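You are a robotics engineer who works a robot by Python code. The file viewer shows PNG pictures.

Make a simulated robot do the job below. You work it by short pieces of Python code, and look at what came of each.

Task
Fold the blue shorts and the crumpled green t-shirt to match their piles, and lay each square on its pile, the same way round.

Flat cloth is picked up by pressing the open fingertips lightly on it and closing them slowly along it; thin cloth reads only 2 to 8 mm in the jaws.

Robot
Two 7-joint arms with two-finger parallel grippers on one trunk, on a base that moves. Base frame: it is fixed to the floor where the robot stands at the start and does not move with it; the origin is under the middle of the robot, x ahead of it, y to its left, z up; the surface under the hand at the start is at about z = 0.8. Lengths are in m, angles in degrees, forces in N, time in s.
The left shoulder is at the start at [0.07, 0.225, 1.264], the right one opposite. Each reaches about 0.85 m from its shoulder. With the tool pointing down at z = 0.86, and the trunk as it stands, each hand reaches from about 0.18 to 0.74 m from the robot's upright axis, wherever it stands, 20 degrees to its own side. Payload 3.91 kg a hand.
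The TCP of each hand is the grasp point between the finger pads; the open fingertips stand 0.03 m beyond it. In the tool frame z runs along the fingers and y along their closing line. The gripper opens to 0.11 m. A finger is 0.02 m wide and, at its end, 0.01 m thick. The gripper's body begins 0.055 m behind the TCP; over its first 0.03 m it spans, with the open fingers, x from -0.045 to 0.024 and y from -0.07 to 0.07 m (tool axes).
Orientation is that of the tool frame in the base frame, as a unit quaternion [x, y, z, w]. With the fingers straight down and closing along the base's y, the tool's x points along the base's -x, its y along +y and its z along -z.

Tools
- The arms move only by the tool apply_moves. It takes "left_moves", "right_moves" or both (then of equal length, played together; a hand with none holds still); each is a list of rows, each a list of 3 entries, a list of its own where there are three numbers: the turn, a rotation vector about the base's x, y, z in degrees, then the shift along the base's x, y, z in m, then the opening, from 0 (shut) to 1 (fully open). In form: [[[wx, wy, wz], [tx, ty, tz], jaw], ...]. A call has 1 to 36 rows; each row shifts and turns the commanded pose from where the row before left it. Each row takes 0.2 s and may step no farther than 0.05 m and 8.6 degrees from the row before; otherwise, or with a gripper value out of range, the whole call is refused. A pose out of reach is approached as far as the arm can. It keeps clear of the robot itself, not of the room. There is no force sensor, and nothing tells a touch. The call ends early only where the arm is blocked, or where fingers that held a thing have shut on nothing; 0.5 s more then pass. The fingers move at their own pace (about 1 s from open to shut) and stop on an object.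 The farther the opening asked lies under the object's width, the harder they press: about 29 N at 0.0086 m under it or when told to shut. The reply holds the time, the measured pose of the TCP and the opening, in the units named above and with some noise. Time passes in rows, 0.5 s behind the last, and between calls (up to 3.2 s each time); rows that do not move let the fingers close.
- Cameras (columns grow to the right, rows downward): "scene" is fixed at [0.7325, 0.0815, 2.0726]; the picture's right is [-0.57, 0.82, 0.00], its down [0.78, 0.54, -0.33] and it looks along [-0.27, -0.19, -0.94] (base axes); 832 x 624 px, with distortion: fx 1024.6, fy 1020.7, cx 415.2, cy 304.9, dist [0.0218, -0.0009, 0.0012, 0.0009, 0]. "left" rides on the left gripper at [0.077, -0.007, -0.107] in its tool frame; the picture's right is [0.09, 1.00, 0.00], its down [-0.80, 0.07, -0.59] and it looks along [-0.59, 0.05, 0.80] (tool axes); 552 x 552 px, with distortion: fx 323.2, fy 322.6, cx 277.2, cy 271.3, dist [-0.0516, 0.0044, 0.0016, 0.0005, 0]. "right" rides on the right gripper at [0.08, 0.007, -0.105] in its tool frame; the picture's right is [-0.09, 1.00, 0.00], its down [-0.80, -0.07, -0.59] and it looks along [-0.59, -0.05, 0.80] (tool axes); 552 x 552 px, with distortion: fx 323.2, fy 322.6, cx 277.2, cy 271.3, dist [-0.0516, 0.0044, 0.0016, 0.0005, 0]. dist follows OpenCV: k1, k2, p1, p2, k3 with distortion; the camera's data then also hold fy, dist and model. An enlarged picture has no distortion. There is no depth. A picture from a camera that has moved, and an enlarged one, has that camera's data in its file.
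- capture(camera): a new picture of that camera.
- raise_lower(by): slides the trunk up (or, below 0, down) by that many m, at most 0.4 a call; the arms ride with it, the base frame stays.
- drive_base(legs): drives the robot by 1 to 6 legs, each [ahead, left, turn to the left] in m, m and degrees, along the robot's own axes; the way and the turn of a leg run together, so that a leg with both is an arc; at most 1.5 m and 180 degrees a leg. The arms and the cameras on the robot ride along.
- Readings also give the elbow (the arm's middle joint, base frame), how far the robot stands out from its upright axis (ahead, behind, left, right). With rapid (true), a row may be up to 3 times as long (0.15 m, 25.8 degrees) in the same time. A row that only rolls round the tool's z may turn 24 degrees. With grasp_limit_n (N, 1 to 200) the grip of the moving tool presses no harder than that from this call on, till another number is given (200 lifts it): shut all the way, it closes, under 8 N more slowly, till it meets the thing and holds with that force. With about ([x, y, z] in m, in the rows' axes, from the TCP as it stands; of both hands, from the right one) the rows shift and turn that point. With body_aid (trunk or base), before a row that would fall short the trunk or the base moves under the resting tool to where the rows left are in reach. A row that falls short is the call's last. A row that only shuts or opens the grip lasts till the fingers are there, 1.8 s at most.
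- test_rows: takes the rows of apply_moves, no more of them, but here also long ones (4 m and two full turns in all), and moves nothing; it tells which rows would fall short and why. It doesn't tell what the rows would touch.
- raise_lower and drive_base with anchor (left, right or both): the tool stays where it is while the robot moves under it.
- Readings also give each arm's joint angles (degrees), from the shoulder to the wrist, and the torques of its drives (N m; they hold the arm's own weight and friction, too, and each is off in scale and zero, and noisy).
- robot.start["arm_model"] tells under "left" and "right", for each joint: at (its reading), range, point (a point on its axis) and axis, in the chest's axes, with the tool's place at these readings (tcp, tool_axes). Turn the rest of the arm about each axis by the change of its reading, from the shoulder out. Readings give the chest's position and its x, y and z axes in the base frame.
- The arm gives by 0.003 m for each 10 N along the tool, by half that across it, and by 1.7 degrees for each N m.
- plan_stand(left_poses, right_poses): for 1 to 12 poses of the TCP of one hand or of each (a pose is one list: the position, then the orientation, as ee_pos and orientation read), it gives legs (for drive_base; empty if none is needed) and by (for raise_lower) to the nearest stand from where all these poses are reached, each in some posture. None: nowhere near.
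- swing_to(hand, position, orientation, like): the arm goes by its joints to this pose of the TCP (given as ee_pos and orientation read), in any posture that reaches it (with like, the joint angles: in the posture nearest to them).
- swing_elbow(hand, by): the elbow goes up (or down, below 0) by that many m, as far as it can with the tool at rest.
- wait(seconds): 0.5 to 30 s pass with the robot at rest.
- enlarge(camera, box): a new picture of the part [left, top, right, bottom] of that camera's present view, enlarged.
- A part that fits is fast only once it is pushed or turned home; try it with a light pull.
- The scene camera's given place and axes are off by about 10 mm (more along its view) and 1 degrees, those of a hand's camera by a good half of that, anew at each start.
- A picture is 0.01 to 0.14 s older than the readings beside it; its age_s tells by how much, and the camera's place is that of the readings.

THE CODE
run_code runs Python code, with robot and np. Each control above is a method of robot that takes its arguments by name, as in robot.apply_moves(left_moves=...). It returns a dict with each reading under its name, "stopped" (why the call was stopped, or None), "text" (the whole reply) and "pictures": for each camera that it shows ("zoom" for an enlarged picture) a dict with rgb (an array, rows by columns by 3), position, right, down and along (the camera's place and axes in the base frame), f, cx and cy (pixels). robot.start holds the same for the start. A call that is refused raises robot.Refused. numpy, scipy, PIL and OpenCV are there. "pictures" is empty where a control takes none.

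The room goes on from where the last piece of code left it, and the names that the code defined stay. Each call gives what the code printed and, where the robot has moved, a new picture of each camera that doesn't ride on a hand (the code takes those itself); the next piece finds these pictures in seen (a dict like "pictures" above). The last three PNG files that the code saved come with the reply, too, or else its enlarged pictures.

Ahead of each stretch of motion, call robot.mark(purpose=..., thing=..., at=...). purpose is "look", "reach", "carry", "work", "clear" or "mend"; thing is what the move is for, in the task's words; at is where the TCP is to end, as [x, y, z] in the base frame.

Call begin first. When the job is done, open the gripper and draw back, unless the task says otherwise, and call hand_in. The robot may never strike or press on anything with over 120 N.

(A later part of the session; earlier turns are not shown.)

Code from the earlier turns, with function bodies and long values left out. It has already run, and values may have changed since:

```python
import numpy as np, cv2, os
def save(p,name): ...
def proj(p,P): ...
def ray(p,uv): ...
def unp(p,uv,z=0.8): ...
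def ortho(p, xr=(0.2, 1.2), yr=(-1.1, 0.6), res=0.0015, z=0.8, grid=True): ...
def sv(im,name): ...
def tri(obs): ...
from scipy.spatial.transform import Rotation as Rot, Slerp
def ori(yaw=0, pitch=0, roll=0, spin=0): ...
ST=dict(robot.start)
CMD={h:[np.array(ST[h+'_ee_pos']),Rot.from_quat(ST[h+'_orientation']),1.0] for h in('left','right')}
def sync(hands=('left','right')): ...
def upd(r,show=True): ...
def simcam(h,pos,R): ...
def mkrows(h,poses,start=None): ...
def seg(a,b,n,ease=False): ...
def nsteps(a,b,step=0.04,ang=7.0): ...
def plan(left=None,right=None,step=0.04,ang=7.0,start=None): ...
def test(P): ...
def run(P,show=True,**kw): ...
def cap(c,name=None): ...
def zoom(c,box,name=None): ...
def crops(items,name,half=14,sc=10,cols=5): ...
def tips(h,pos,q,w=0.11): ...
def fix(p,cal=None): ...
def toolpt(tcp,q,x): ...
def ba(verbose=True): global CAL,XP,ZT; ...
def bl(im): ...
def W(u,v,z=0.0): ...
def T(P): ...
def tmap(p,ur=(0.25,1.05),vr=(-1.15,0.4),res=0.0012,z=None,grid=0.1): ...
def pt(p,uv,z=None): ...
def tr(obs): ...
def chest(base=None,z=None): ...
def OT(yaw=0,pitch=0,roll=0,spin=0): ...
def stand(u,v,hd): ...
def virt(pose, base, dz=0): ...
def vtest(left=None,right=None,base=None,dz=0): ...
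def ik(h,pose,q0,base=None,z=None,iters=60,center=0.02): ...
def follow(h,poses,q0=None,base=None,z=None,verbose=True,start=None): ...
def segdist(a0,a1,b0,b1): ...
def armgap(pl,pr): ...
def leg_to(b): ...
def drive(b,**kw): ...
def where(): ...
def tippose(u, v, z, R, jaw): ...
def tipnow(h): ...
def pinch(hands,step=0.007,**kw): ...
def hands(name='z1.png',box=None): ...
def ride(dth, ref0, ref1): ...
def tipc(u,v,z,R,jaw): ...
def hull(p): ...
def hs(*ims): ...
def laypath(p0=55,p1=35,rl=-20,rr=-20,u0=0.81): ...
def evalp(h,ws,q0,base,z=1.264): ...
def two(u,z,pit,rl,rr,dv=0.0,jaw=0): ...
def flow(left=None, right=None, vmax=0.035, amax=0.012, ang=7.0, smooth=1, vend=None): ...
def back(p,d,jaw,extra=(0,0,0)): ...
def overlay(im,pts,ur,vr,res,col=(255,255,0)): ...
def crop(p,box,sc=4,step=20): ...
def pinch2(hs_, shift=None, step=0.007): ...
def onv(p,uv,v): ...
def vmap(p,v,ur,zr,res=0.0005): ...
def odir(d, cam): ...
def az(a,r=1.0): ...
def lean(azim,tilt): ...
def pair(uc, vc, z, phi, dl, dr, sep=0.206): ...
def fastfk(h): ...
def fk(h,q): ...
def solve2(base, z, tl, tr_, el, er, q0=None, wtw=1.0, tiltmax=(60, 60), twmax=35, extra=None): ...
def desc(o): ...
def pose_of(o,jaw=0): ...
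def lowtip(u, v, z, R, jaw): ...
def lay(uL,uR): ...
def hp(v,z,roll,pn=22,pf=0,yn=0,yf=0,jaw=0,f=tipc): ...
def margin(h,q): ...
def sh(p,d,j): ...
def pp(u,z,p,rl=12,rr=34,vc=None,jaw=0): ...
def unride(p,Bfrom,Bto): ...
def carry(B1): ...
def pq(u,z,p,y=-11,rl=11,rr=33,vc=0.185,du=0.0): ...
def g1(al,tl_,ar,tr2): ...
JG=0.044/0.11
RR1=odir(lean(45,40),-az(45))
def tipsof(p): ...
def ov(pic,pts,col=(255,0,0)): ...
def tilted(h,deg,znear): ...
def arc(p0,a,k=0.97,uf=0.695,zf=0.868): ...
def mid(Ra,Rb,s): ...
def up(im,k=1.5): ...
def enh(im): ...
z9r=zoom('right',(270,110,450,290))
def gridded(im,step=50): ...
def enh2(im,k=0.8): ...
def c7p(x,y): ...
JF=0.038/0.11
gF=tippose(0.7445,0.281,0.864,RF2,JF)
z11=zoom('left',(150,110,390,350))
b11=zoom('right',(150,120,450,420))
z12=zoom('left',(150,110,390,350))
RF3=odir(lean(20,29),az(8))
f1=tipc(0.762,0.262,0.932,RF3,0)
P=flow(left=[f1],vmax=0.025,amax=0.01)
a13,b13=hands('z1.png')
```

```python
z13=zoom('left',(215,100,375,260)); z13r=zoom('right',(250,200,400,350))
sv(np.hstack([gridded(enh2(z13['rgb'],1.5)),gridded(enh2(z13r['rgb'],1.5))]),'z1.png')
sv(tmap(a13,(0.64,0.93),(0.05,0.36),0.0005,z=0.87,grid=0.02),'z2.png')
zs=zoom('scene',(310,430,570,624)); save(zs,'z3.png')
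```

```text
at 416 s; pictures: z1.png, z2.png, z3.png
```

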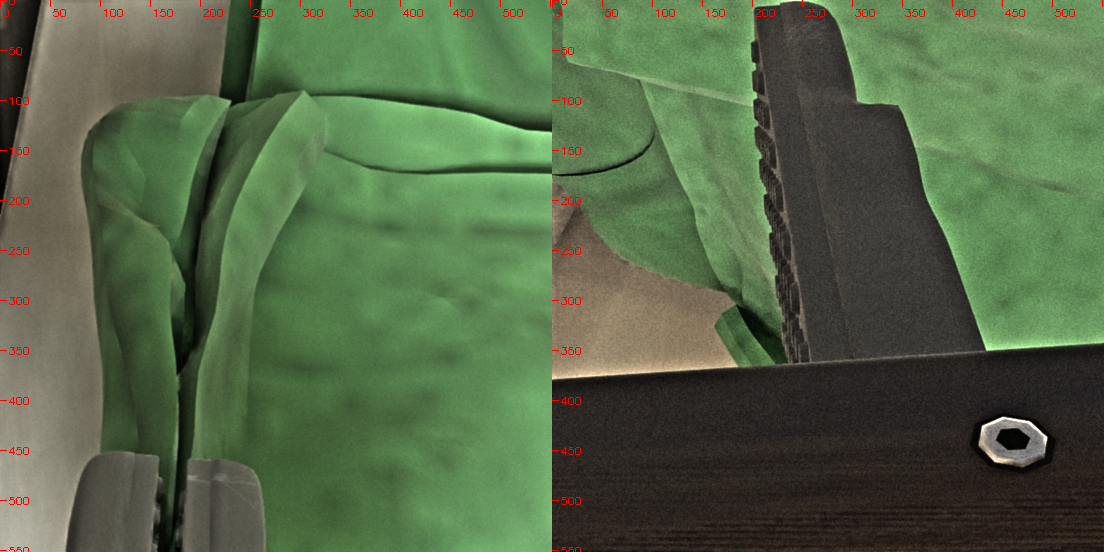

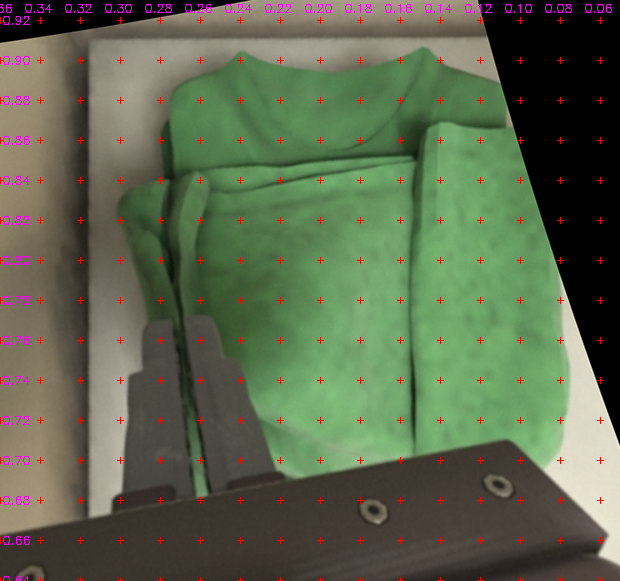

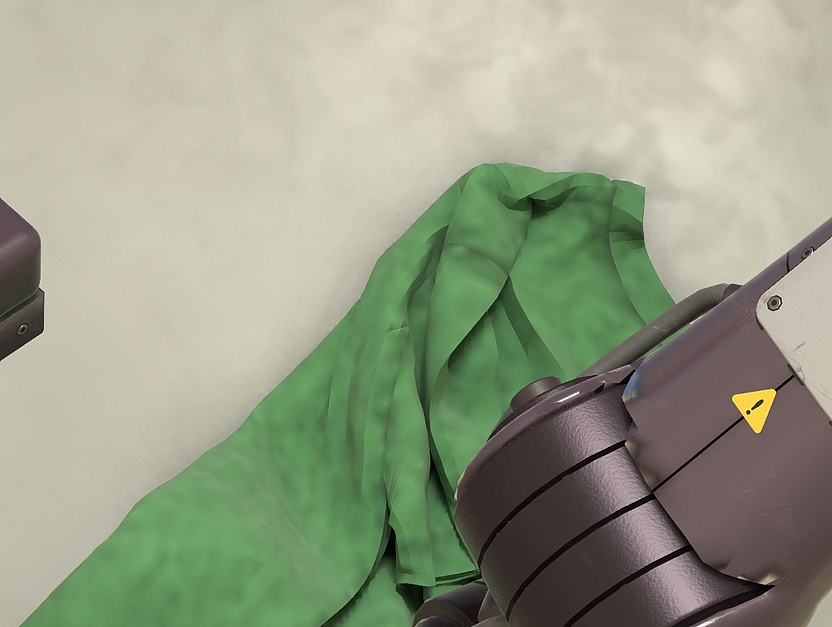

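```python
RF4=odir(lean(27,30),az(12))
f2=tipc(0.766,0.258,0.90,RF3,0); f3=tipc(0.768,0.28,0.879,RF4,0); print(hull(f3).max(0))
P=flow(left=[f2,f3],vmax=0.02,amax=0.01,vend=0.007)
P['left'].append((f3[0],f3[1],0.026/0.11))
run(P); where()
a14,b14=hands('z1.png')
z14=zoom('left',(170,80,420,330)); sv(gridded(enh2(z14['rgb'],1.0)),'z2.png')
```

```text
[0.80917449 0.33111761 1.07042341]
t 421.4 stopped None base [0.1316, -0.2386, 9.3] chest [0.1381, -0.235, 1.2647]
  left [0.7908, 0.1415, 0.9048] [0.966, -0.001, 0.246, -0.076] w 0.0255 q [92.3, 28.8, -123.8, 61.3, -40.4, -4.9, -60.8] elb [0.412, 0.167, 1.265]
  right [0.7583, -0.1022, 0.99] [-0.601, 0.748, -0.063, 0.276] w 0.0304 q [81.8, 12.0, -86.2, 71.8, -62.1, -29.2, 72.0] elb [0.534, -0.444, 1.224]
left [0.7556 0.2729 0.9048] cmd [0.7546 0.2732 0.905 ] w 0.0255 elb [0.38 0.23 1.26] tq [19.76, -0.57, 6.52, -3.04, 0.69, -0.28, -0.02]
right [0.7647 0.0272 0.99  ] cmd [0.7634 0.0272 0.9908] w 0.0304 elb [ 0.6  -0.35  1.22] tq [17.92, -0.17, 8.4, 1.47, 0.83, -0.4, 0.04]
at 422 s; pictures: scene, z1.png, z2.png
```

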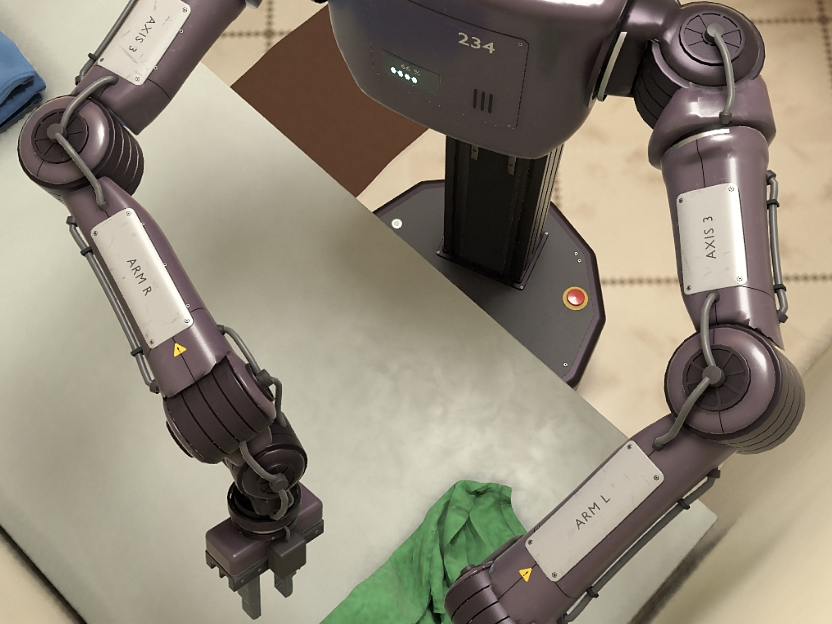

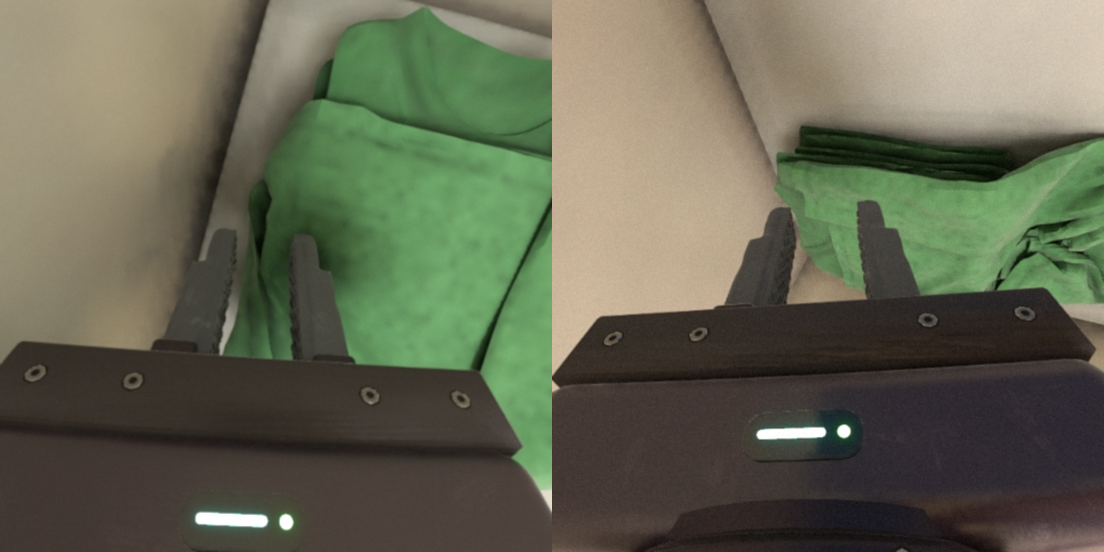

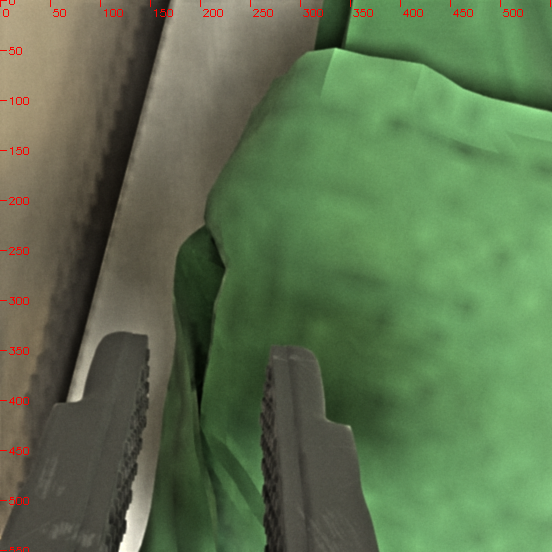

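```python
z14r=zoom('right',(200,110,360,270)); sv(gridded(enh2(z14r['rgb'],1.0)),'z1.png')
Bn=ST['robot x, y, heading']
B7=stand(0.262,-0.197,17.5)
RL5=odir(lean(28,29),az(26))
HL=tipc(0.835,0.255,0.95,RL5,JF)
gr=tippose(0.858,0.103,0.865,RR1,JG); HR=sh(gr,(-0.015,-0.005,0.06),JG)
pl=unride(HL,Bn,B7); pr=unride(HR,Bn,B7)
ol=follow('left',[pl]); orr=follow('right',[pr])
follow('left',[HL,tippose(0.83,0.265,0.863,RL5,JF),tipc(0.86,0.295,0.95,odir(lean(45,33),az(20)),0),tipc(0.865,0.31,0.915,odir(lean(48,36),az(20)),0),tipc(0.865,0.21,0.88,odir(lean(25,29),az(10)),0)],q0=ol[-1][0],base=B7,z=1.265)
follow('right',[HR,gr,sh(gr,(-0.005,-0.06,0.02),0),sh(gr,(0.015,0.01,0.008),0)],q0=orr[-1][0],base=B7,z=1.265)
```

```text
left [0.72 0.25 0.98] err 0.000 0.0 worst 0.000 [  99.   37. -115.   77.  -54.  -12.  -41.] elb [0.35 0.27 1.29] j5 [0.61 0.2  1.21]
   right [0.73 0.09 0.95] err 0.000 0.0 worst 0.000 [ 68.   8. -78.  70. -46. -37.  98.] elb [ 0.58 -0.33  1.16] j5 [ 0.66 -0.06  1.15]
   left [0.82 0.25 0.98] err 0.000 0.0 worst 0.000 [  98.   37. -115.   77.  -54.  -12.  -42.] elb [0.45 0.27 1.29] j5 [0.71 0.2  1.21]
   left [0.82 0.26 0.89] err 0.000 0.0 worst 0.000 [  88.   34. -116.   68.  -44.  -13.  -46.] elb [0.46 0.26 1.25] j5 [0.72 0.22 1.13]
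   left [0.85 0.28 0.98] err 0.000 0.0 worst 0.000 [  97.   28. -118.   64.  -56.  -14.  -55.] elb [0.48 0.24 1.29] j5 [0.75 0.2  1.2 ]
   left [0.85 0.3  0.94] err 0.000 0.0 worst 0.000 [  92.   26. -120.   59.  -52.  -17.  -57.] elb [0.49 0.23 1.27] j5 [0.75 0.2  1.16]
   left [0.85 0.2  0.91] err 0.000 0.0 worst 0.000 [  89.   27. -115.   67.  -47.  -13.  -58.] elb [0.49 0.24 1.25] j5 [0.74 0.16 1.14]
   right [0.83 0.09 0.95] err 0.000 0.0 worst 0.000 [ 68.   7. -78.  68. -46. -37.  98.] elb [ 0.67 -0.32  1.16] j5 [ 0.76 -0.05  1.15]
   right [0.85 0.09 0.89] err 0.000 0.0 worst 0.000 [ 65.   4. -83.  58. -36. -32.  91.] elb [ 0.66 -0.31  1.14] j5 [ 0.76 -0.05  1.09]
   right [0.84 0.03 0.91] err 0.000 0.0 worst 0.000 [ 64.  17. -81.  75. -40. -36.  94.] elb [ 0.67 -0.38  1.14] j5 [ 0.76 -0.11  1.11]
   right [0.86 0.1  0.9 ] err 0.000 0.0 worst 0.000 [ 66.   1. -81.  52. -36. -30.  89.] elb [ 0.65 -0.29  1.15] j5 [ 0.77 -0.04  1.1 ]
at 422 s; pictures: z1.png
```

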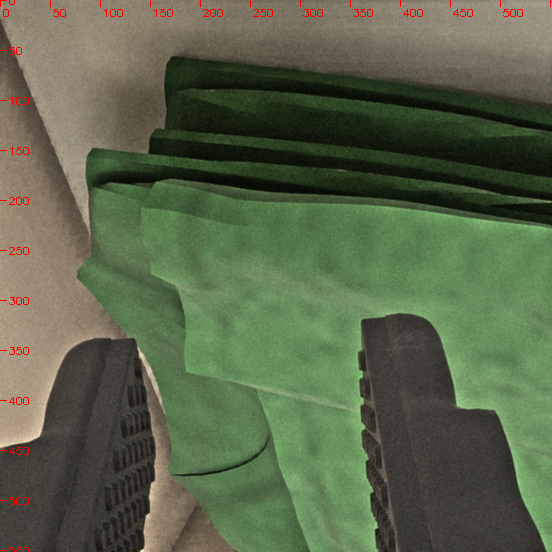

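```python
print('corner',tr([(z14r,(156,181)),(z9r,(192,179))]))
for q in [(156,181),(141,208),(152,272),(186,370),(250,200),(400,205),(550,225)]: print(q,pt(z14r,q,0.868),pt(z14r,q,0.875))
print('pile corner',pt(z14r,(105,184),0.858),pt(z14r,(92,150),0.845),pt(z14r,(172,57),0.80))
print('a13 flap corner',pt(a13,(493,129),0.875),pt(a13,(550,146),0.872))
B7=stand(0.245,-0.2,18)
HL=tipc(0.835,0.255,0.95,RL5,JF)
gr=tippose(0.862,0.113,0.866,RR1,JG); HR=sh(gr,(-0.015,-0.005,0.06),JG)
pl=unride(HL,Bn,B7); pr=unride(HR,Bn,B7)
ol=follow('left',[pl]); orr=follow('right',[pr])
o2=follow('left',[HL,tippose(0.83,0.265,0.863,RL5,JF),tipc(0.87,0.31,0.915,odir(lean(48,36),az(20)),0),tipc(0.87,0.21,0.88,odir(lean(25,29),az(10)),0)],q0=ol[-1][0],base=B7,z=1.265)
o3=follow('right',[HR,gr,sh(gr,(0.015,0.0,0.008),0)],q0=orr[-1][0],base=B7,z=1.265)
print(armgap(o2[0][1],o3[1][1]),armgap(o2[-1][1],o3[-1][1]))
```

```text
corner (array([0.8524, 0.0747, 0.8751]), [[-0.0, -8.0], [-0.6, 7.8]])
(156, 181) [[0.8588 0.0832 0.868 ]] [[0.8532 0.0771 0.875 ]]
(141, 208) [[0.8665 0.0924 0.868 ]] [[0.8606 0.0861 0.875 ]]
(152, 272) [[0.8706 0.1148 0.868 ]] [[0.8646 0.1076 0.875 ]]
(186, 370) [[0.8717 0.1543 0.868 ]] [[0.8656 0.1456 0.875 ]]
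(250, 200) [[0.833  0.0857 0.868 ]] [[0.8284 0.0796 0.875 ]]
(400, 205) [[0.7939 0.0823 0.868 ]] [[0.7907 0.0763 0.875 ]]
(550, 225) [[0.7597 0.0832 0.868 ]] [[0.7577 0.0772 0.875 ]]
pile corner [[0.884  0.0947 0.858 ]] [[0.8955 0.0946 0.845 ]] [[0.8922 0.0949 0.8   ]]
a13 flap corner [[0.8659 0.1452 0.875 ]] [[0.8654 0.1056 0.872 ]]
   left [0.74 0.25 0.98] err 0.000 0.0 worst 0.000 [  98.   33. -115.   71.  -54.  -10.  -43.] elb [0.36 0.25 1.29] j5 [0.63 0.19 1.21]
   right [0.76 0.1  0.95] err 0.000 0.0 worst 0.000 [ 69.   5. -78.  62. -45. -35.  95.] elb [ 0.58 -0.32  1.16] j5 [ 0.68 -0.05  1.15]
   left [0.82 0.25 0.98] err 0.000 0.0 worst 0.000 [  97.   33. -114.   71.  -54.  -10.  -44.] elb [0.44 0.26 1.29] j5 [0.71 0.2  1.21]
   left [0.82 0.26 0.89] err 0.000 0.0 worst 0.000 [  87.   30. -116.   62.  -44.  -10.  -48.] elb [0.46 0.25 1.24] j5 [0.71 0.21 1.13]
   left [0.86 0.3  0.94] err 0.000 0.0 worst 0.000 [  91.   20. -121.   49.  -51.  -12.  -59.] elb [0.49 0.21 1.26] j5 [0.76 0.2  1.16]
   left [0.86 0.2  0.91] err 0.000 0.0 worst 0.000 [  88.   22. -116.   58.  -47.   -9.  -60.] elb [0.48 0.21 1.25] j5 [0.74 0.16 1.14]
   right [0.84 0.1  0.95] err 0.000 0.0 worst 0.000 [ 69.   4. -78.  61. -45. -35.  95.] elb [ 0.65 -0.31  1.16] j5 [ 0.76 -0.04  1.15]
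   right [0.85 0.1  0.89] err 0.000 0.0 worst 0.000 [ 66.   0. -82.  49. -35. -29.  88.] elb [ 0.64 -0.29  1.15] j5 [ 0.76 -0.04  1.09]
   right [0.87 0.1  0.9 ] err 0.000 0.0 worst 0.000 [ 67.  -1. -81.  45. -36. -27.  87.] elb [ 0.64 -0.28  1.15] j5 [ 0.77 -0.04  1.1 ]
0.16802777818217995 0.09968257064107068
at 422 s; pictures: none, as the robot has not moved
```

```python
def dip(R,deg):
    ey=R.apply([0,1,0]); d=ey*(1 if T(ey)[0]>0 else -1); d[2]=0; d/=np.linalg.norm(d)
    return Rot.from_rotvec(np.cross([0,0,1],d)*np.radians(deg))*R
RR5=dip(RR1,5)
gr=lowtip(0.869,0.082,0.862,RR5,JG); print([T(x).round(3) for x in tipsof(gr)])
HR=sh(gr,(-0.012,-0.008,0.055),JG)
HL=tipc(0.835,0.255,0.95,RL5,JF)
pl=unride(HL,Bn,B7); pr=unride(HR,Bn,B7)
cl=tuple(CMD['left']); cr=tuple(CMD['right'])
P=flow(left=[sh(cl,(0,-0.004,0.035),cl[2]),pl],right=[(0.5*(cr[0]+pr[0])+[0,0,0.01],mid(cr[1],pr[1],0.5),JG),pr],vmax=0.035,ang=8); test(P)
robot.mark(purpose='mend',thing='green t-shirt',at=[float(x) for x in gr[0]])
run(P,False); drive(B7); where()
a15,b15=hands('z1.png')
z15=zoom('right',(170,20,450,300)); sv(ov(z15,tipsof(gr)),'z2.png')
sv(tmap(a15,(0.72,0.96),(0.05,0.36),0.0005,z=0.868,grid=0.02),'z3.png')
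```

```text
[array([0.873, 0.097, 0.874]), array([0.863, 0.088, 0.863]), array([0.842, 0.128, 0.878]), array([0.832, 0.119, 0.867])]
every row is in reach
t 425.7 stopped None base [0.2063, -0.24, 8.2] chest [0.213, -0.235, 1.2647]
  left [0.8518, 0.1051, 0.9761] [0.959, 0.132, 0.245, -0.046] w 0.0374 q [98.9, 33.5, -115.8, 72.8, -53.5, -9.5, -42.1] elb [0.478, 0.181, 1.296]
  right [0.8302, -0.056, 0.9482] [-0.271, 0.899, 0.141, 0.314] w 0.0445 q [66.1, 10.0, -75.1, 68.6, -44.6, -33.9, 96.3] elb [0.584, -0.4439, 1.149]
stand [ 0.244 -0.202  0.   ] 17.9 out [0.72, 0.26, 0.46, 0.33]
left [0.8219 0.2473 0.9761] cmd [0.8219 0.2473 0.9761] w 0.0374 elb [0.44 0.26 1.3 ] tq [19.02, -0.32, 8.46, -1.98, 0.63, -0.4, 0.03]
right [0.8277 0.0849 0.9482] cmd [0.8277 0.0849 0.9482] w 0.0445 elb [ 0.65 -0.34  1.15] tq [17.29, -1.14, 8.27, 4.69, 1.04, -0.21, 0.14]
at 426 s; pictures: scene, z1.png, z2.png, z3.png
```

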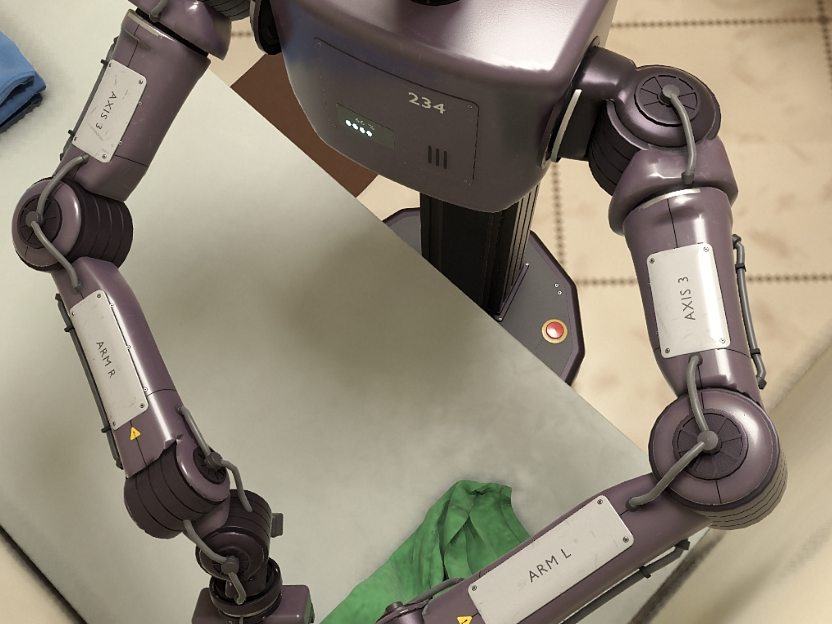

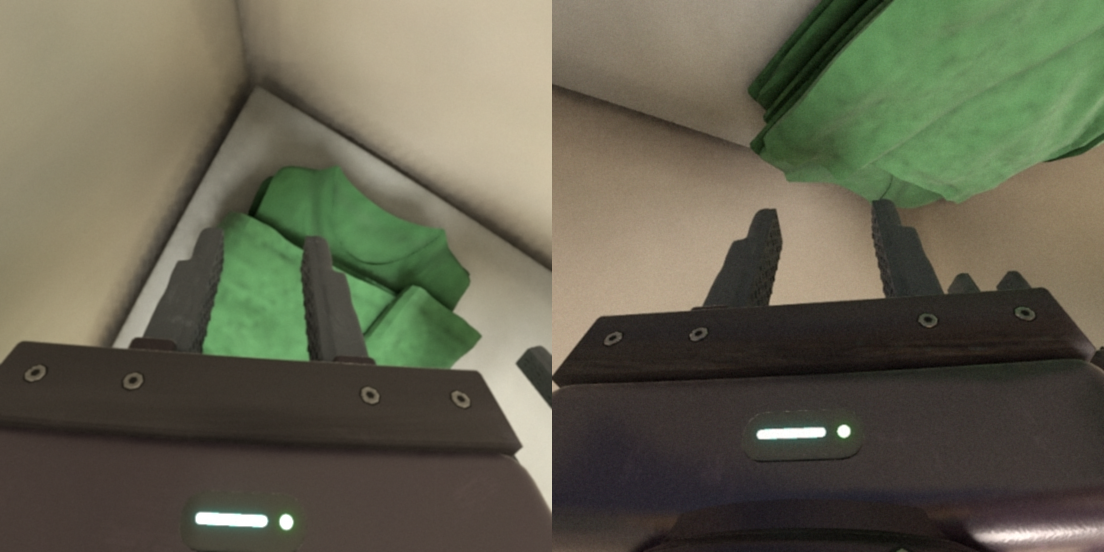

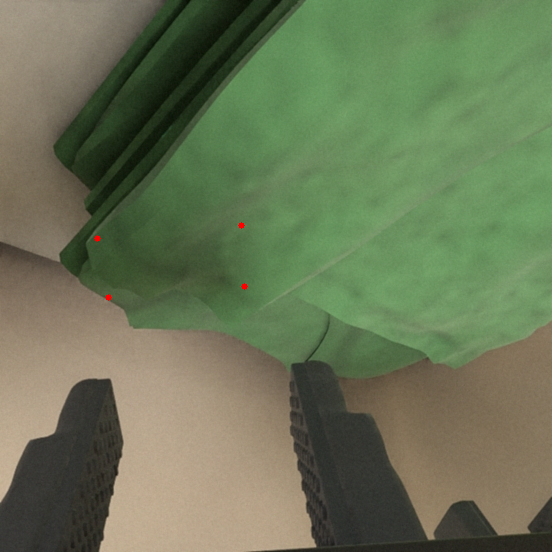

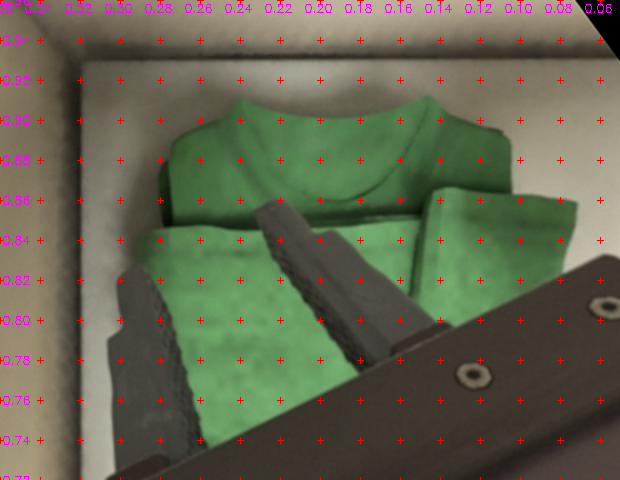

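```python
J5=0.054/0.11
gr=lowtip(0.8775,0.074,0.8605,RR5,J5); print([T(x).round(3) for x in tipsof(gr)])
P=flow(right=[sh(gr,(-0.003,-0.002,0.025),J5),gr],vmax=0.025,amax=0.01,vend=0.006)
run(P); where()
z16=zoom('right',(150,80,430,360)); z16l=zoom('left',(372,220,552,400))
sv(np.hstack([z16['rgb'],z16l['rgb']]),'z1.png')
```

```text
[array([0.882, 0.089, 0.873]), array([0.871, 0.08 , 0.861]), array([0.844, 0.127, 0.878]), array([0.833, 0.118, 0.866])]
t 427.2 stopped None base [0.2062, -0.24, 8.2] chest [0.2117, -0.2353, 1.2648]
  left [0.8512, 0.1052, 0.9768] [0.959, 0.133, 0.246, -0.046] w 0.0374 q [98.8, 33.4, -115.8, 72.6, -53.5, -9.5, -42.2] elb [0.478, 0.181, 1.296]
  right [0.8476, -0.0551, 0.894] [-0.271, 0.899, 0.141, 0.313] w 0.0545 q [63.2, 6.4, -78.3, 57.9, -35.9, -28.8, 89.0] elb [0.576, -0.426, 1.133]
left [0.8213 0.2473 0.9768] cmd [0.8219 0.2473 0.9761] w 0.0374 elb [0.44 0.26 1.3 ] tq [18.43, -1.35, 7.99, -2.72, 0.79, -0.25, -0.09]
right [0.8447 0.0887 0.894 ] cmd [0.8452 0.0888 0.8923] w 0.0545 elb [ 0.64 -0.32  1.13] tq [16.11, -1.93, 6.78, 3.29, 0.97, -0.07, 0.02]
at 427 s; pictures: scene, z1.png
```

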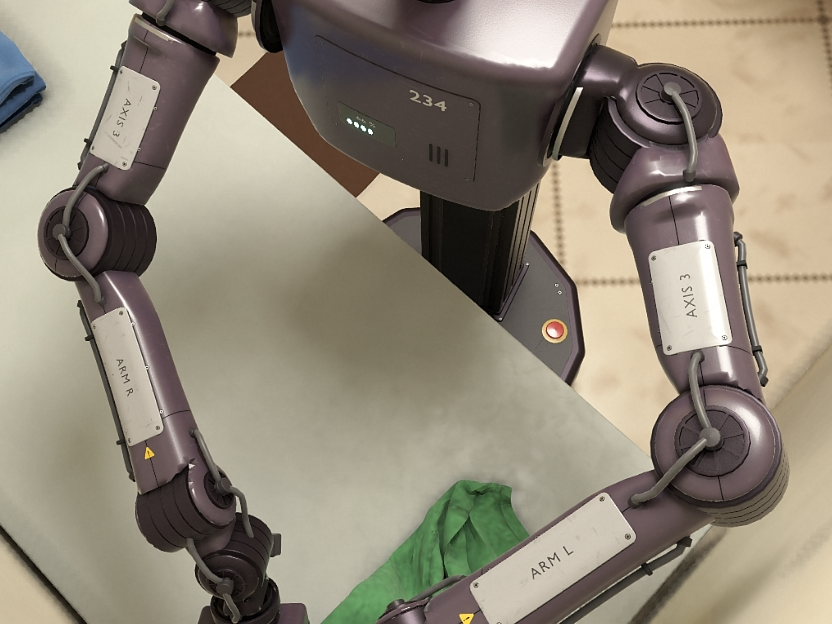

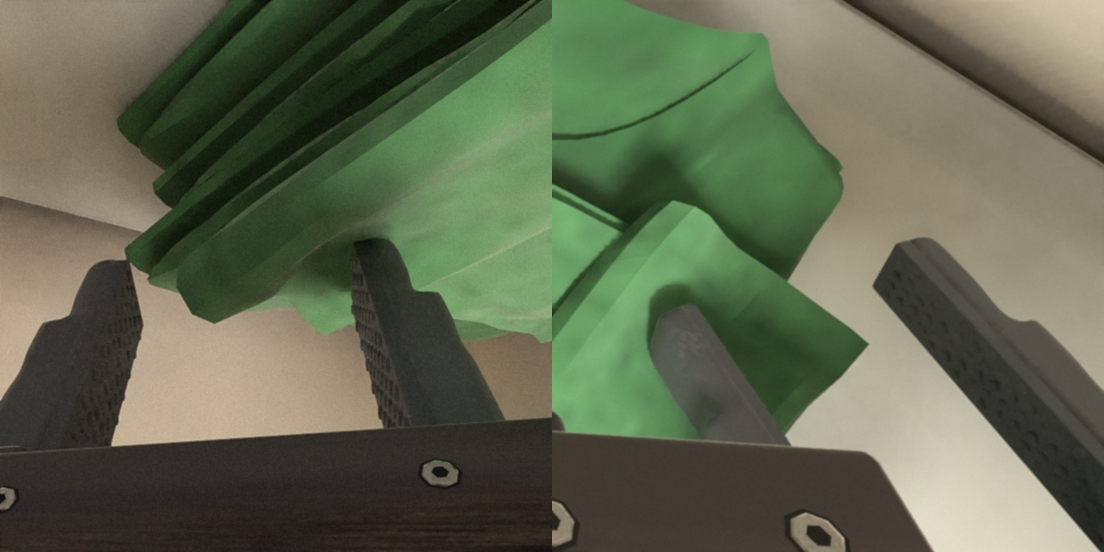

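```python
pinch2(('right',),shift={'right':(-0.004,0.004,0.002)}); where()
z17=zoom('right',(150,80,430,360)); z17l=zoom('left',(372,220,552,400))
sv(np.hstack([z17['rgb'],z17l['rgb']]),'z1.png')
if ST['right_width']>0.002:
    gr2=tuple(CMD['right'])
    P=flow(right=[sh(gr2,(0.002,-0.02,0.015),0),sh(gr2,(0.003,-0.06,0.018),0)],vmax=0.018,amax=0.008)
    run(P); where()
    a18,b18=hands('z2.png')
    sv(tmap(a18,(0.72,0.96),(0.0,0.36),0.0005,z=0.868,grid=0.02),'z3.png')
```

```text
left [0.8214 0.2474 0.9764] cmd [0.8219 0.2473 0.9761] w 0.0374 elb [0.44 0.26 1.3 ] tq [18.82, -0.61, 8.34, -2.16, 0.67, -0.37, -0.04]
right [0.8412 0.0932 0.8955] cmd [0.8412 0.0928 0.8943] w 0.0046 elb [ 0.64 -0.32  1.13] tq [16.35, -0.93, 6.26, 3.19, 0.85, -0.35, 0.11]
t 436.6 stopped None base [0.2062, -0.24, 8.2] chest [0.2125, -0.2352, 1.2649]
  left [0.8517, 0.1054, 0.9763] [0.959, 0.133, 0.245, -0.046] w 0.0374 q [98.8, 33.4, -115.8, 72.6, -53.5, -9.4, -42.2] elb [0.478, 0.181, 1.296]
  right [0.838, -0.1101, 0.9126] [-0.271, 0.9, 0.143, 0.311] w 0.0044 q [62.7, 18.3, -76.6, 72.6, -40.0, -30.2, 92.5] elb [0.576, -0.488, 1.136]
left [0.8217 0.2476 0.9763] cmd [0.8219 0.2473 0.9761] w 0.0374 elb [0.44 0.26 1.3 ] tq [18.51, -0.39, 8.05, -2.55, 0.7, -0.32, -0.02]
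right [0.8446 0.0328 0.9126] cmd [0.8442 0.0328 0.9123] w 0.0044 elb [ 0.65 -0.38  1.14] tq [17.43, -1.09, 8.4, 3.56, 1.07, -0.16, 0.13]
at 437 s; pictures: scene, z1.png, z2.png, z3.png
```

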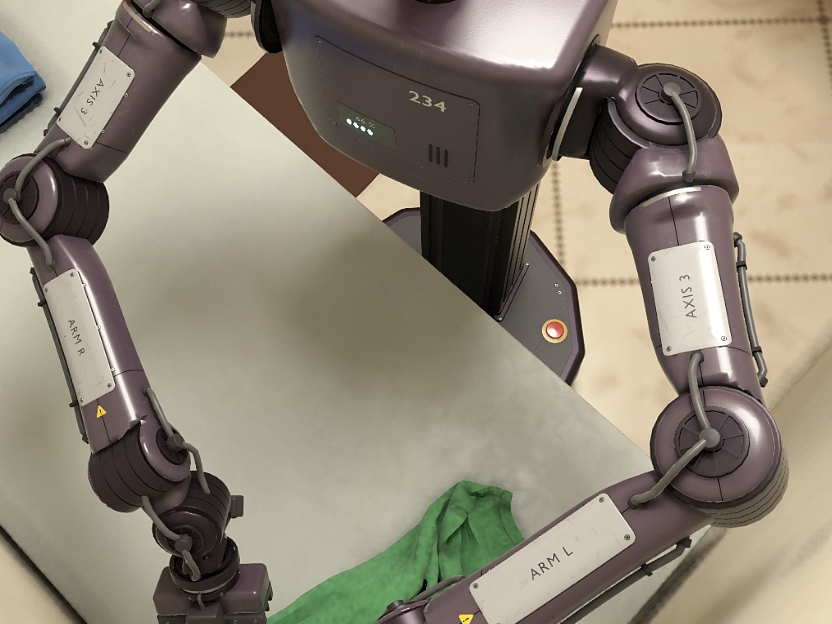

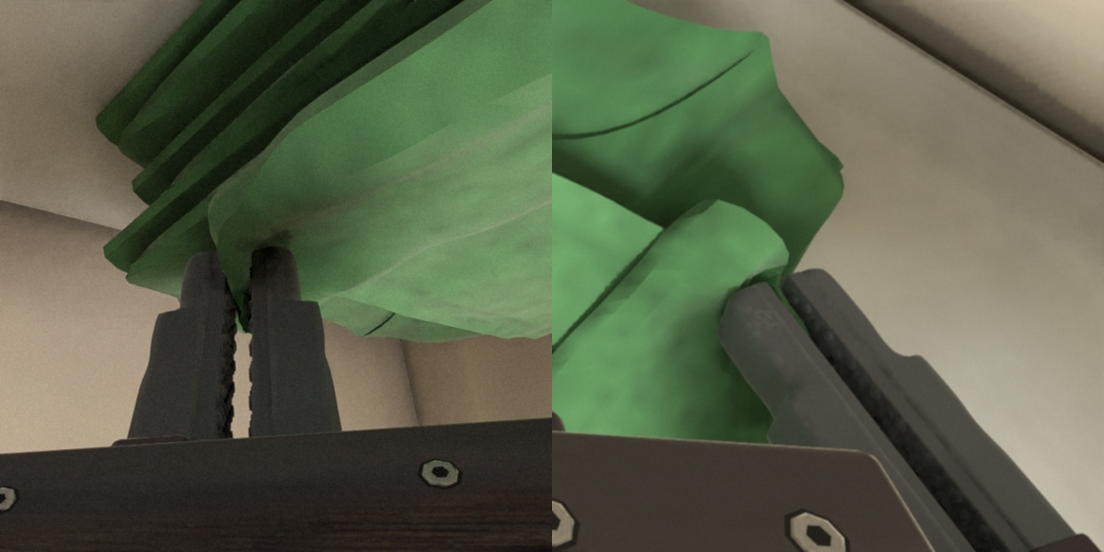

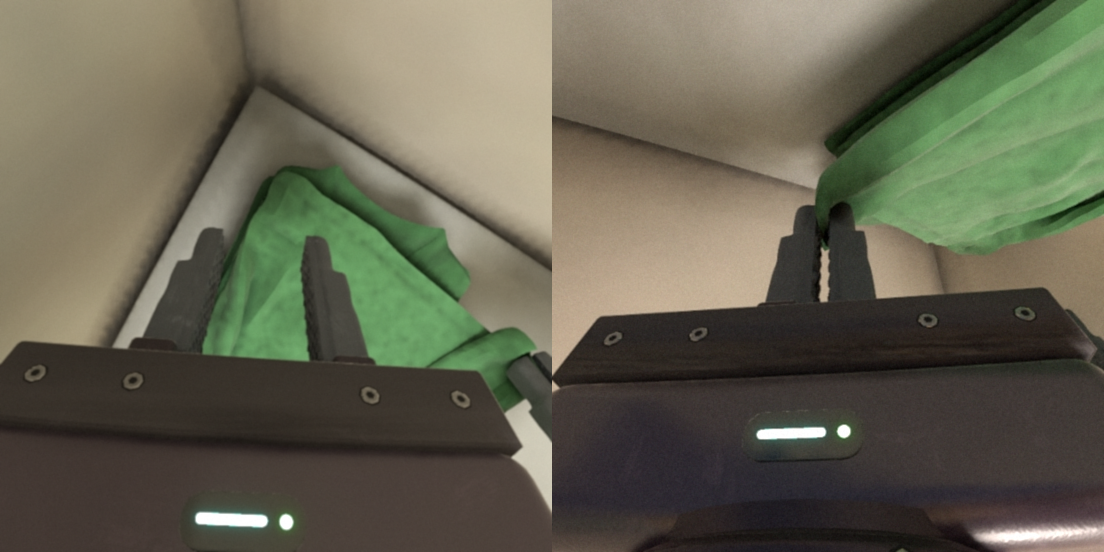

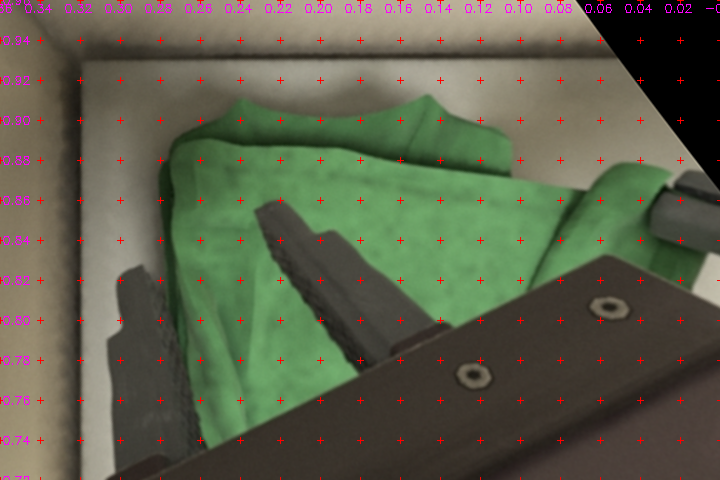

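```python
z18=zoom('left',(200,140,380,320))
RL6=odir(lean(26,31),az(22))
gF=tippose(0.864,0.266,0.8625,RL6,JF); print([T(x).round(3) for x in tipsof(gF)],hull(gF).max(0))
sv(gridded(ov(dict(z18,rgb=enh2(z18['rgb'],1.2)),tipsof(gF))),'z1.png')
follow('left',[gF]); print(tipnow('right'))
```

```text
[array([0.857, 0.284, 0.863]), array([0.871, 0.289, 0.873]), array([0.871, 0.248, 0.862]), array([0.886, 0.254, 0.871])] [0.90811975 0.32160212 1.05779926]
   left [0.86 0.26 0.89] err 0.000 0.0 worst 0.000 [  87.   24. -118.   53.  -41.   -6.  -52.] elb [0.48 0.23 1.24] j5 [0.74 0.21 1.12]
[0.8514 0.0433 0.8839]
at 437 s; pictures: z1.png
```

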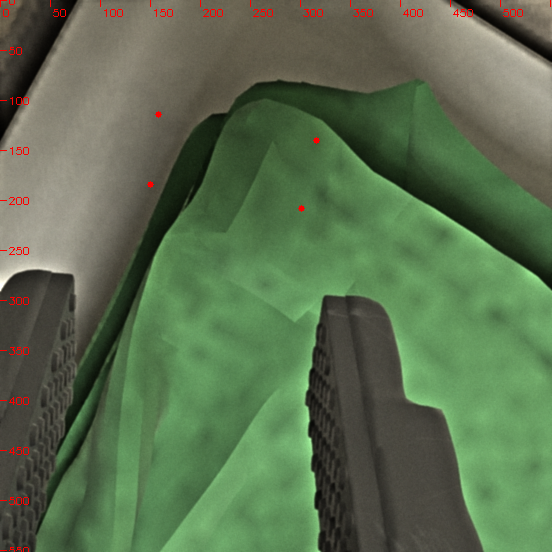

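```python
gF=tippose(0.857,0.266,0.8615,RL6,JF)
P=flow(left=[sh(gF,(-0.004,-0.002,0.03),JF),gF],vmax=0.028,amax=0.01,vend=0.006)
run(P); where()
z19=zoom('left',(150,110,390,350))
sv(z19['rgb'],'z1.png')
```

```text
t 438.5 stopped None base [0.2062, -0.24, 8.3] chest [0.2103, -0.2361, 1.2652]
  left [0.8821, 0.1143, 0.8964] [0.958, 0.097, 0.265, -0.048] w 0.0372 q [88.0, 26.7, -118.6, 57.4, -40.7, -7.8, -51.0] elb [0.499, 0.152, 1.246]
  right [0.8364, -0.1107, 0.9134] [-0.271, 0.899, 0.143, 0.312] w 0.0044 q [62.7, 18.3, -76.6, 72.6, -40.0, -30.2, 92.5] elb [0.576, -0.488, 1.136]
left [0.8502 0.2615 0.8964] cmd [0.8503 0.2619 0.8918] w 0.0372 elb [0.47 0.23 1.25] tq [15.12, -1.18, 5.35, -1.98, 0.54, 0.15, -0.13]
right [0.8431 0.032  0.9134] cmd [0.8442 0.0328 0.9123] w 0.0044 elb [ 0.65 -0.38  1.14] tq [17.04, -0.79, 8.34, 3.39, 1.21, -0.02, 0.03]
at 439 s; pictures: scene, z1.png
```

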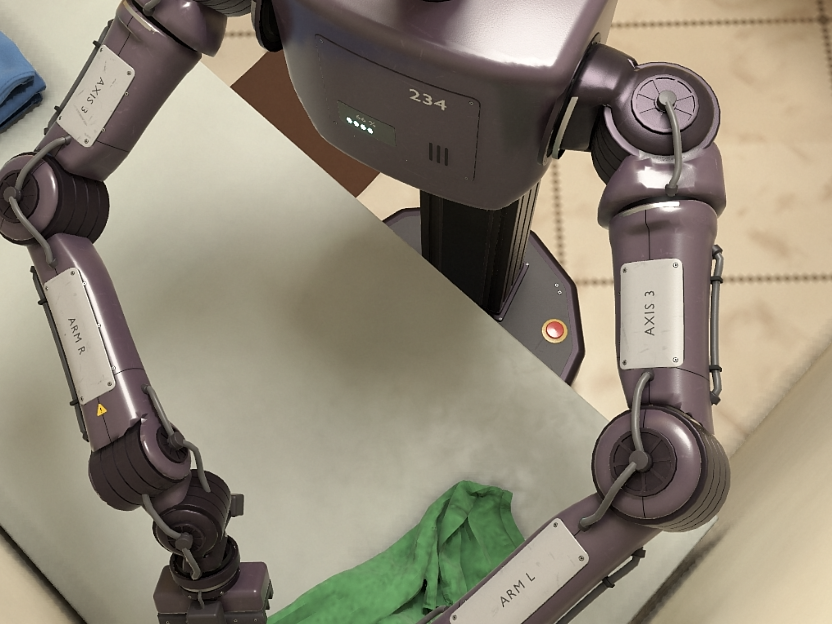

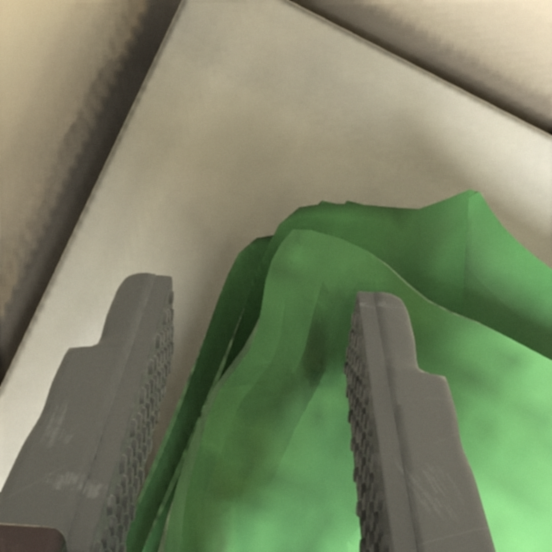

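```python
pinch2(('left',),shift={'left':(0.001,-0.003,0.002)}); where()
z20=zoom('left',(150,110,390,350)); sv(z20['rgb'],'z1.png'); print(tipnow('left'),tipnow('right'))
```

```text
left [0.8527 0.2575 0.8959] cmd [0.8513 0.2589 0.8938] w 0.0032 elb [0.47 0.23 1.25] tq [17.29, 1.23, 5.22, -2.38, 0.13, -0.3, -0.07]
right [0.8441 0.0324 0.9127] cmd [0.8442 0.0328 0.9123] w 0.0044 elb [ 0.65 -0.38  1.14] tq [16.92, -0.39, 8.71, 4.01, 1.04, -0.19, 0.1]
[0.8595 0.2616 0.8656] [0.851  0.0429 0.884 ]
at 445 s; pictures: scene, z1.png
```

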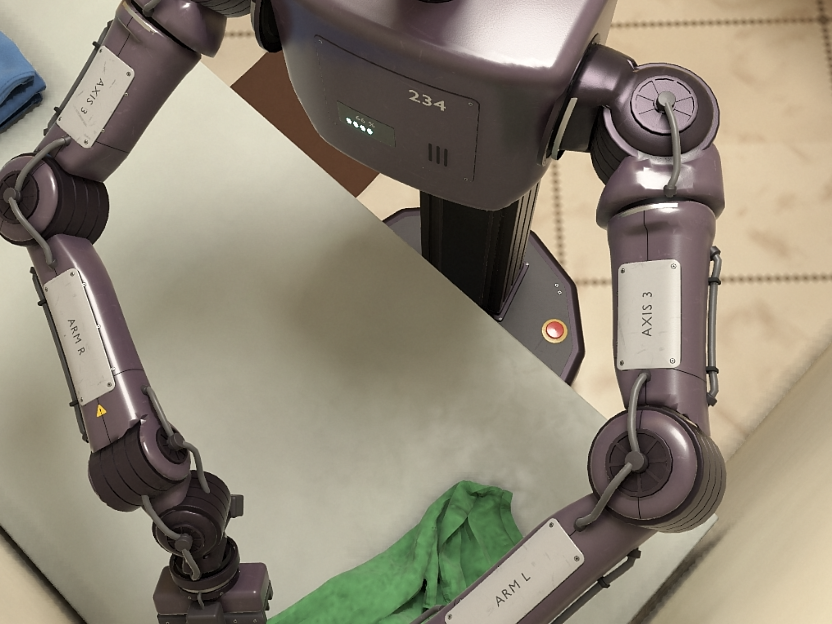

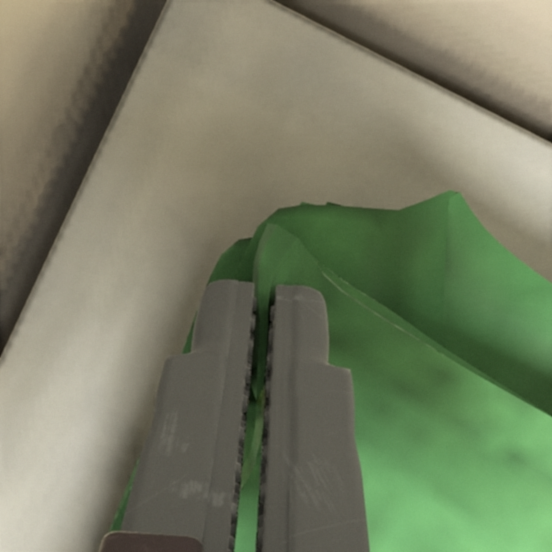

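```python
from scipy.optimize import minimize
def hdist(p,q):
    A=hull(p); Bq=hull(q)
    # separating distance of the two convex hulls (lower bound), by search over directions
    best=-1
    n0=A.mean(0)-Bq.mean(0); n0/=np.linalg.norm(n0)
    f=lambda n:-((A@n).min()-(Bq@n).max())/np.linalg.norm(n)
    for s in (n0,np.array([0,1.,0]),np.array([0,1,0.5]),np.array([0.5,1,0.3])):
        r=minimize(f,s,method='Nelder-Mead'); best=max(best,-r.fun)
    return best
RW=odir(lean(48,36),az(18))
def tp(u,v,z,R,j=0): return tippose(u,v,z,R,j)
r1=tp(0.858,0.085,0.888,RR5); r2=tp(0.862,0.118,0.872,RR5)
l1=tp(0.857,0.29,0.925,mid(RL6,RW,0.6)); l2=tp(0.853,0.305,0.96,RW); l3=tp(0.853,0.307,0.92,RW)
for l,r in((l1,r1),(l2,r2),(l3,r2)): print(hull(l).max(0).round(3),round(hdist(l,r),3))
l4=tp(0.853,0.272,0.922,mid(RL6,RW,0.5)); l5=tp(0.853,0.238,0.90,RL6); l6=tp(0.853,0.225,0.876,RL6)
for l in(l4,l5,l6): print(round(hdist(l,r2),3))
follow('left',[l1,l2,l3,l4,l5,l6]); follow('right',[r1,r2])
P=flow(left=[l1,l2,l3],right=[r1,r2,r2],vmax=0.02,amax=0.008); test(P); print(len(P['left']))
```

```text
[0.91  0.33  1.121] 0.055
[0.911 0.334 1.152] 0.048
[0.911 0.336 1.112] 0.036
0.015
-0.01
-0.023
   left [0.85 0.28 0.95] err 0.000 0.0 worst 0.000 [  94.   24. -120.   56.  -51.  -10.  -56.] elb [0.48 0.23 1.28] j5 [0.74 0.2  1.18]
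   left [0.85 0.29 0.99] err 0.000 0.0 worst 0.000 [  98.   23. -121.   57.  -56.  -12.  -58.] elb [0.48 0.22 1.29] j5 [0.75 0.19 1.21]
   left [0.85 0.29 0.95] err 0.000 0.0 worst 0.000 [  93.   22. -121.   54.  -52.  -13.  -59.] elb [0.48 0.22 1.27] j5 [0.75 0.19 1.17]
   left [0.85 0.26 0.95] err 0.000 0.0 worst 0.000 [  93.   25. -116.   60.  -52.  -13.  -54.] elb [0.47 0.23 1.27] j5 [0.74 0.19 1.18]
   left [0.85 0.23 0.93] err 0.000 0.0 worst 0.000 [  90.   28. -113.   63.  -48.  -12.  -50.] elb [0.46 0.24 1.26] j5 [0.73 0.19 1.16]
   left [0.85 0.22 0.91] err 0.000 0.0 worst 0.000 [  87.   26. -113.   62.  -46.  -14.  -50.] elb [0.47 0.23 1.24] j5 [0.73 0.18 1.14]
   right [0.85 0.07 0.92] err 0.000 0.0 worst 0.000 [ 65.  10. -77.  61. -39. -28.  90.] elb [ 0.65 -0.33  1.14] j5 [ 0.77 -0.08  1.11]
   right [0.86 0.11 0.9 ] err 0.000 0.0 worst 0.000 [ 65.   1. -78.  49. -36. -25.  87.] elb [ 0.64 -0.29  1.14] j5 [ 0.77 -0.05  1.09]
every row is in reach
10
at 445 s; pictures: scene
```

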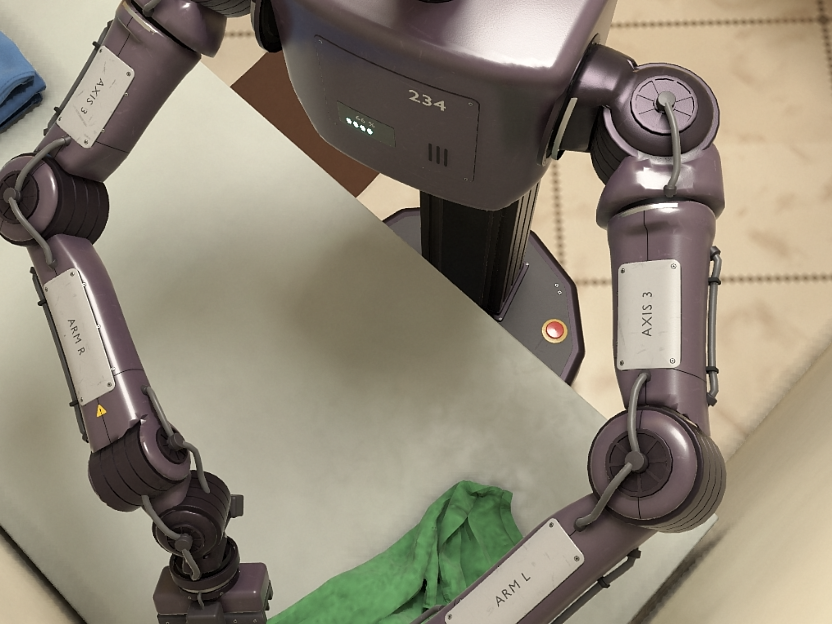

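```python
l1=tp(0.853,0.292,0.912,mid(RL6,RW,0.65)); l2=tp(0.848,0.306,0.948,RW)
P=flow(left=[l1,l2],right=[r1,r2],vmax=0.018,amax=0.008)
print(max(hull(p)[:,1].max() for p in P['left']))
robot.mark(purpose='mend',thing='green t-shirt',at=[float(x) for x in l6[0]])
run(P); where()
a21,b21=hands('z1.png')
sv(tmap(a21,(0.70,0.96),(0.03,0.36),0.0005,z=0.868,grid=0.02),'z2.png')
```

```text
0.3347669187242147
t 446.7 stopped None base [0.2062, -0.24, 8.2] chest [0.2127, -0.2348, 1.2649]
  left [0.8815, 0.147, 0.9761] [0.951, 0.025, 0.246, -0.184] w 0.003 q [98.6, 24.6, -122.7, 60.7, -54.6, -12.9, -56.3] elb [0.503, 0.143, 1.296]
  right [0.8614, -0.0378, 0.901] [-0.271, 0.899, 0.143, 0.311] w 0.0044 q [64.8, 1.5, -77.0, 50.3, -36.5, -26.8, 87.1] elb [0.577, -0.4, 1.141]
left [0.8441 0.2936 0.9761] cmd [0.8441 0.2938 0.9766] w 0.003 elb [0.47 0.23 1.3 ] tq [19.26, -0.16, 6.41, -3.78, 0.49, -0.57, -0.04]
right [0.8554 0.1081 0.901 ] cmd [0.855  0.1075 0.9007] w 0.0044 elb [ 0.64 -0.3   1.14] tq [17.09, -1.9, 6.85, 4.45, 1.19, -0.07, 0.16]
at 447 s; pictures: scene, z1.png, z2.png
```

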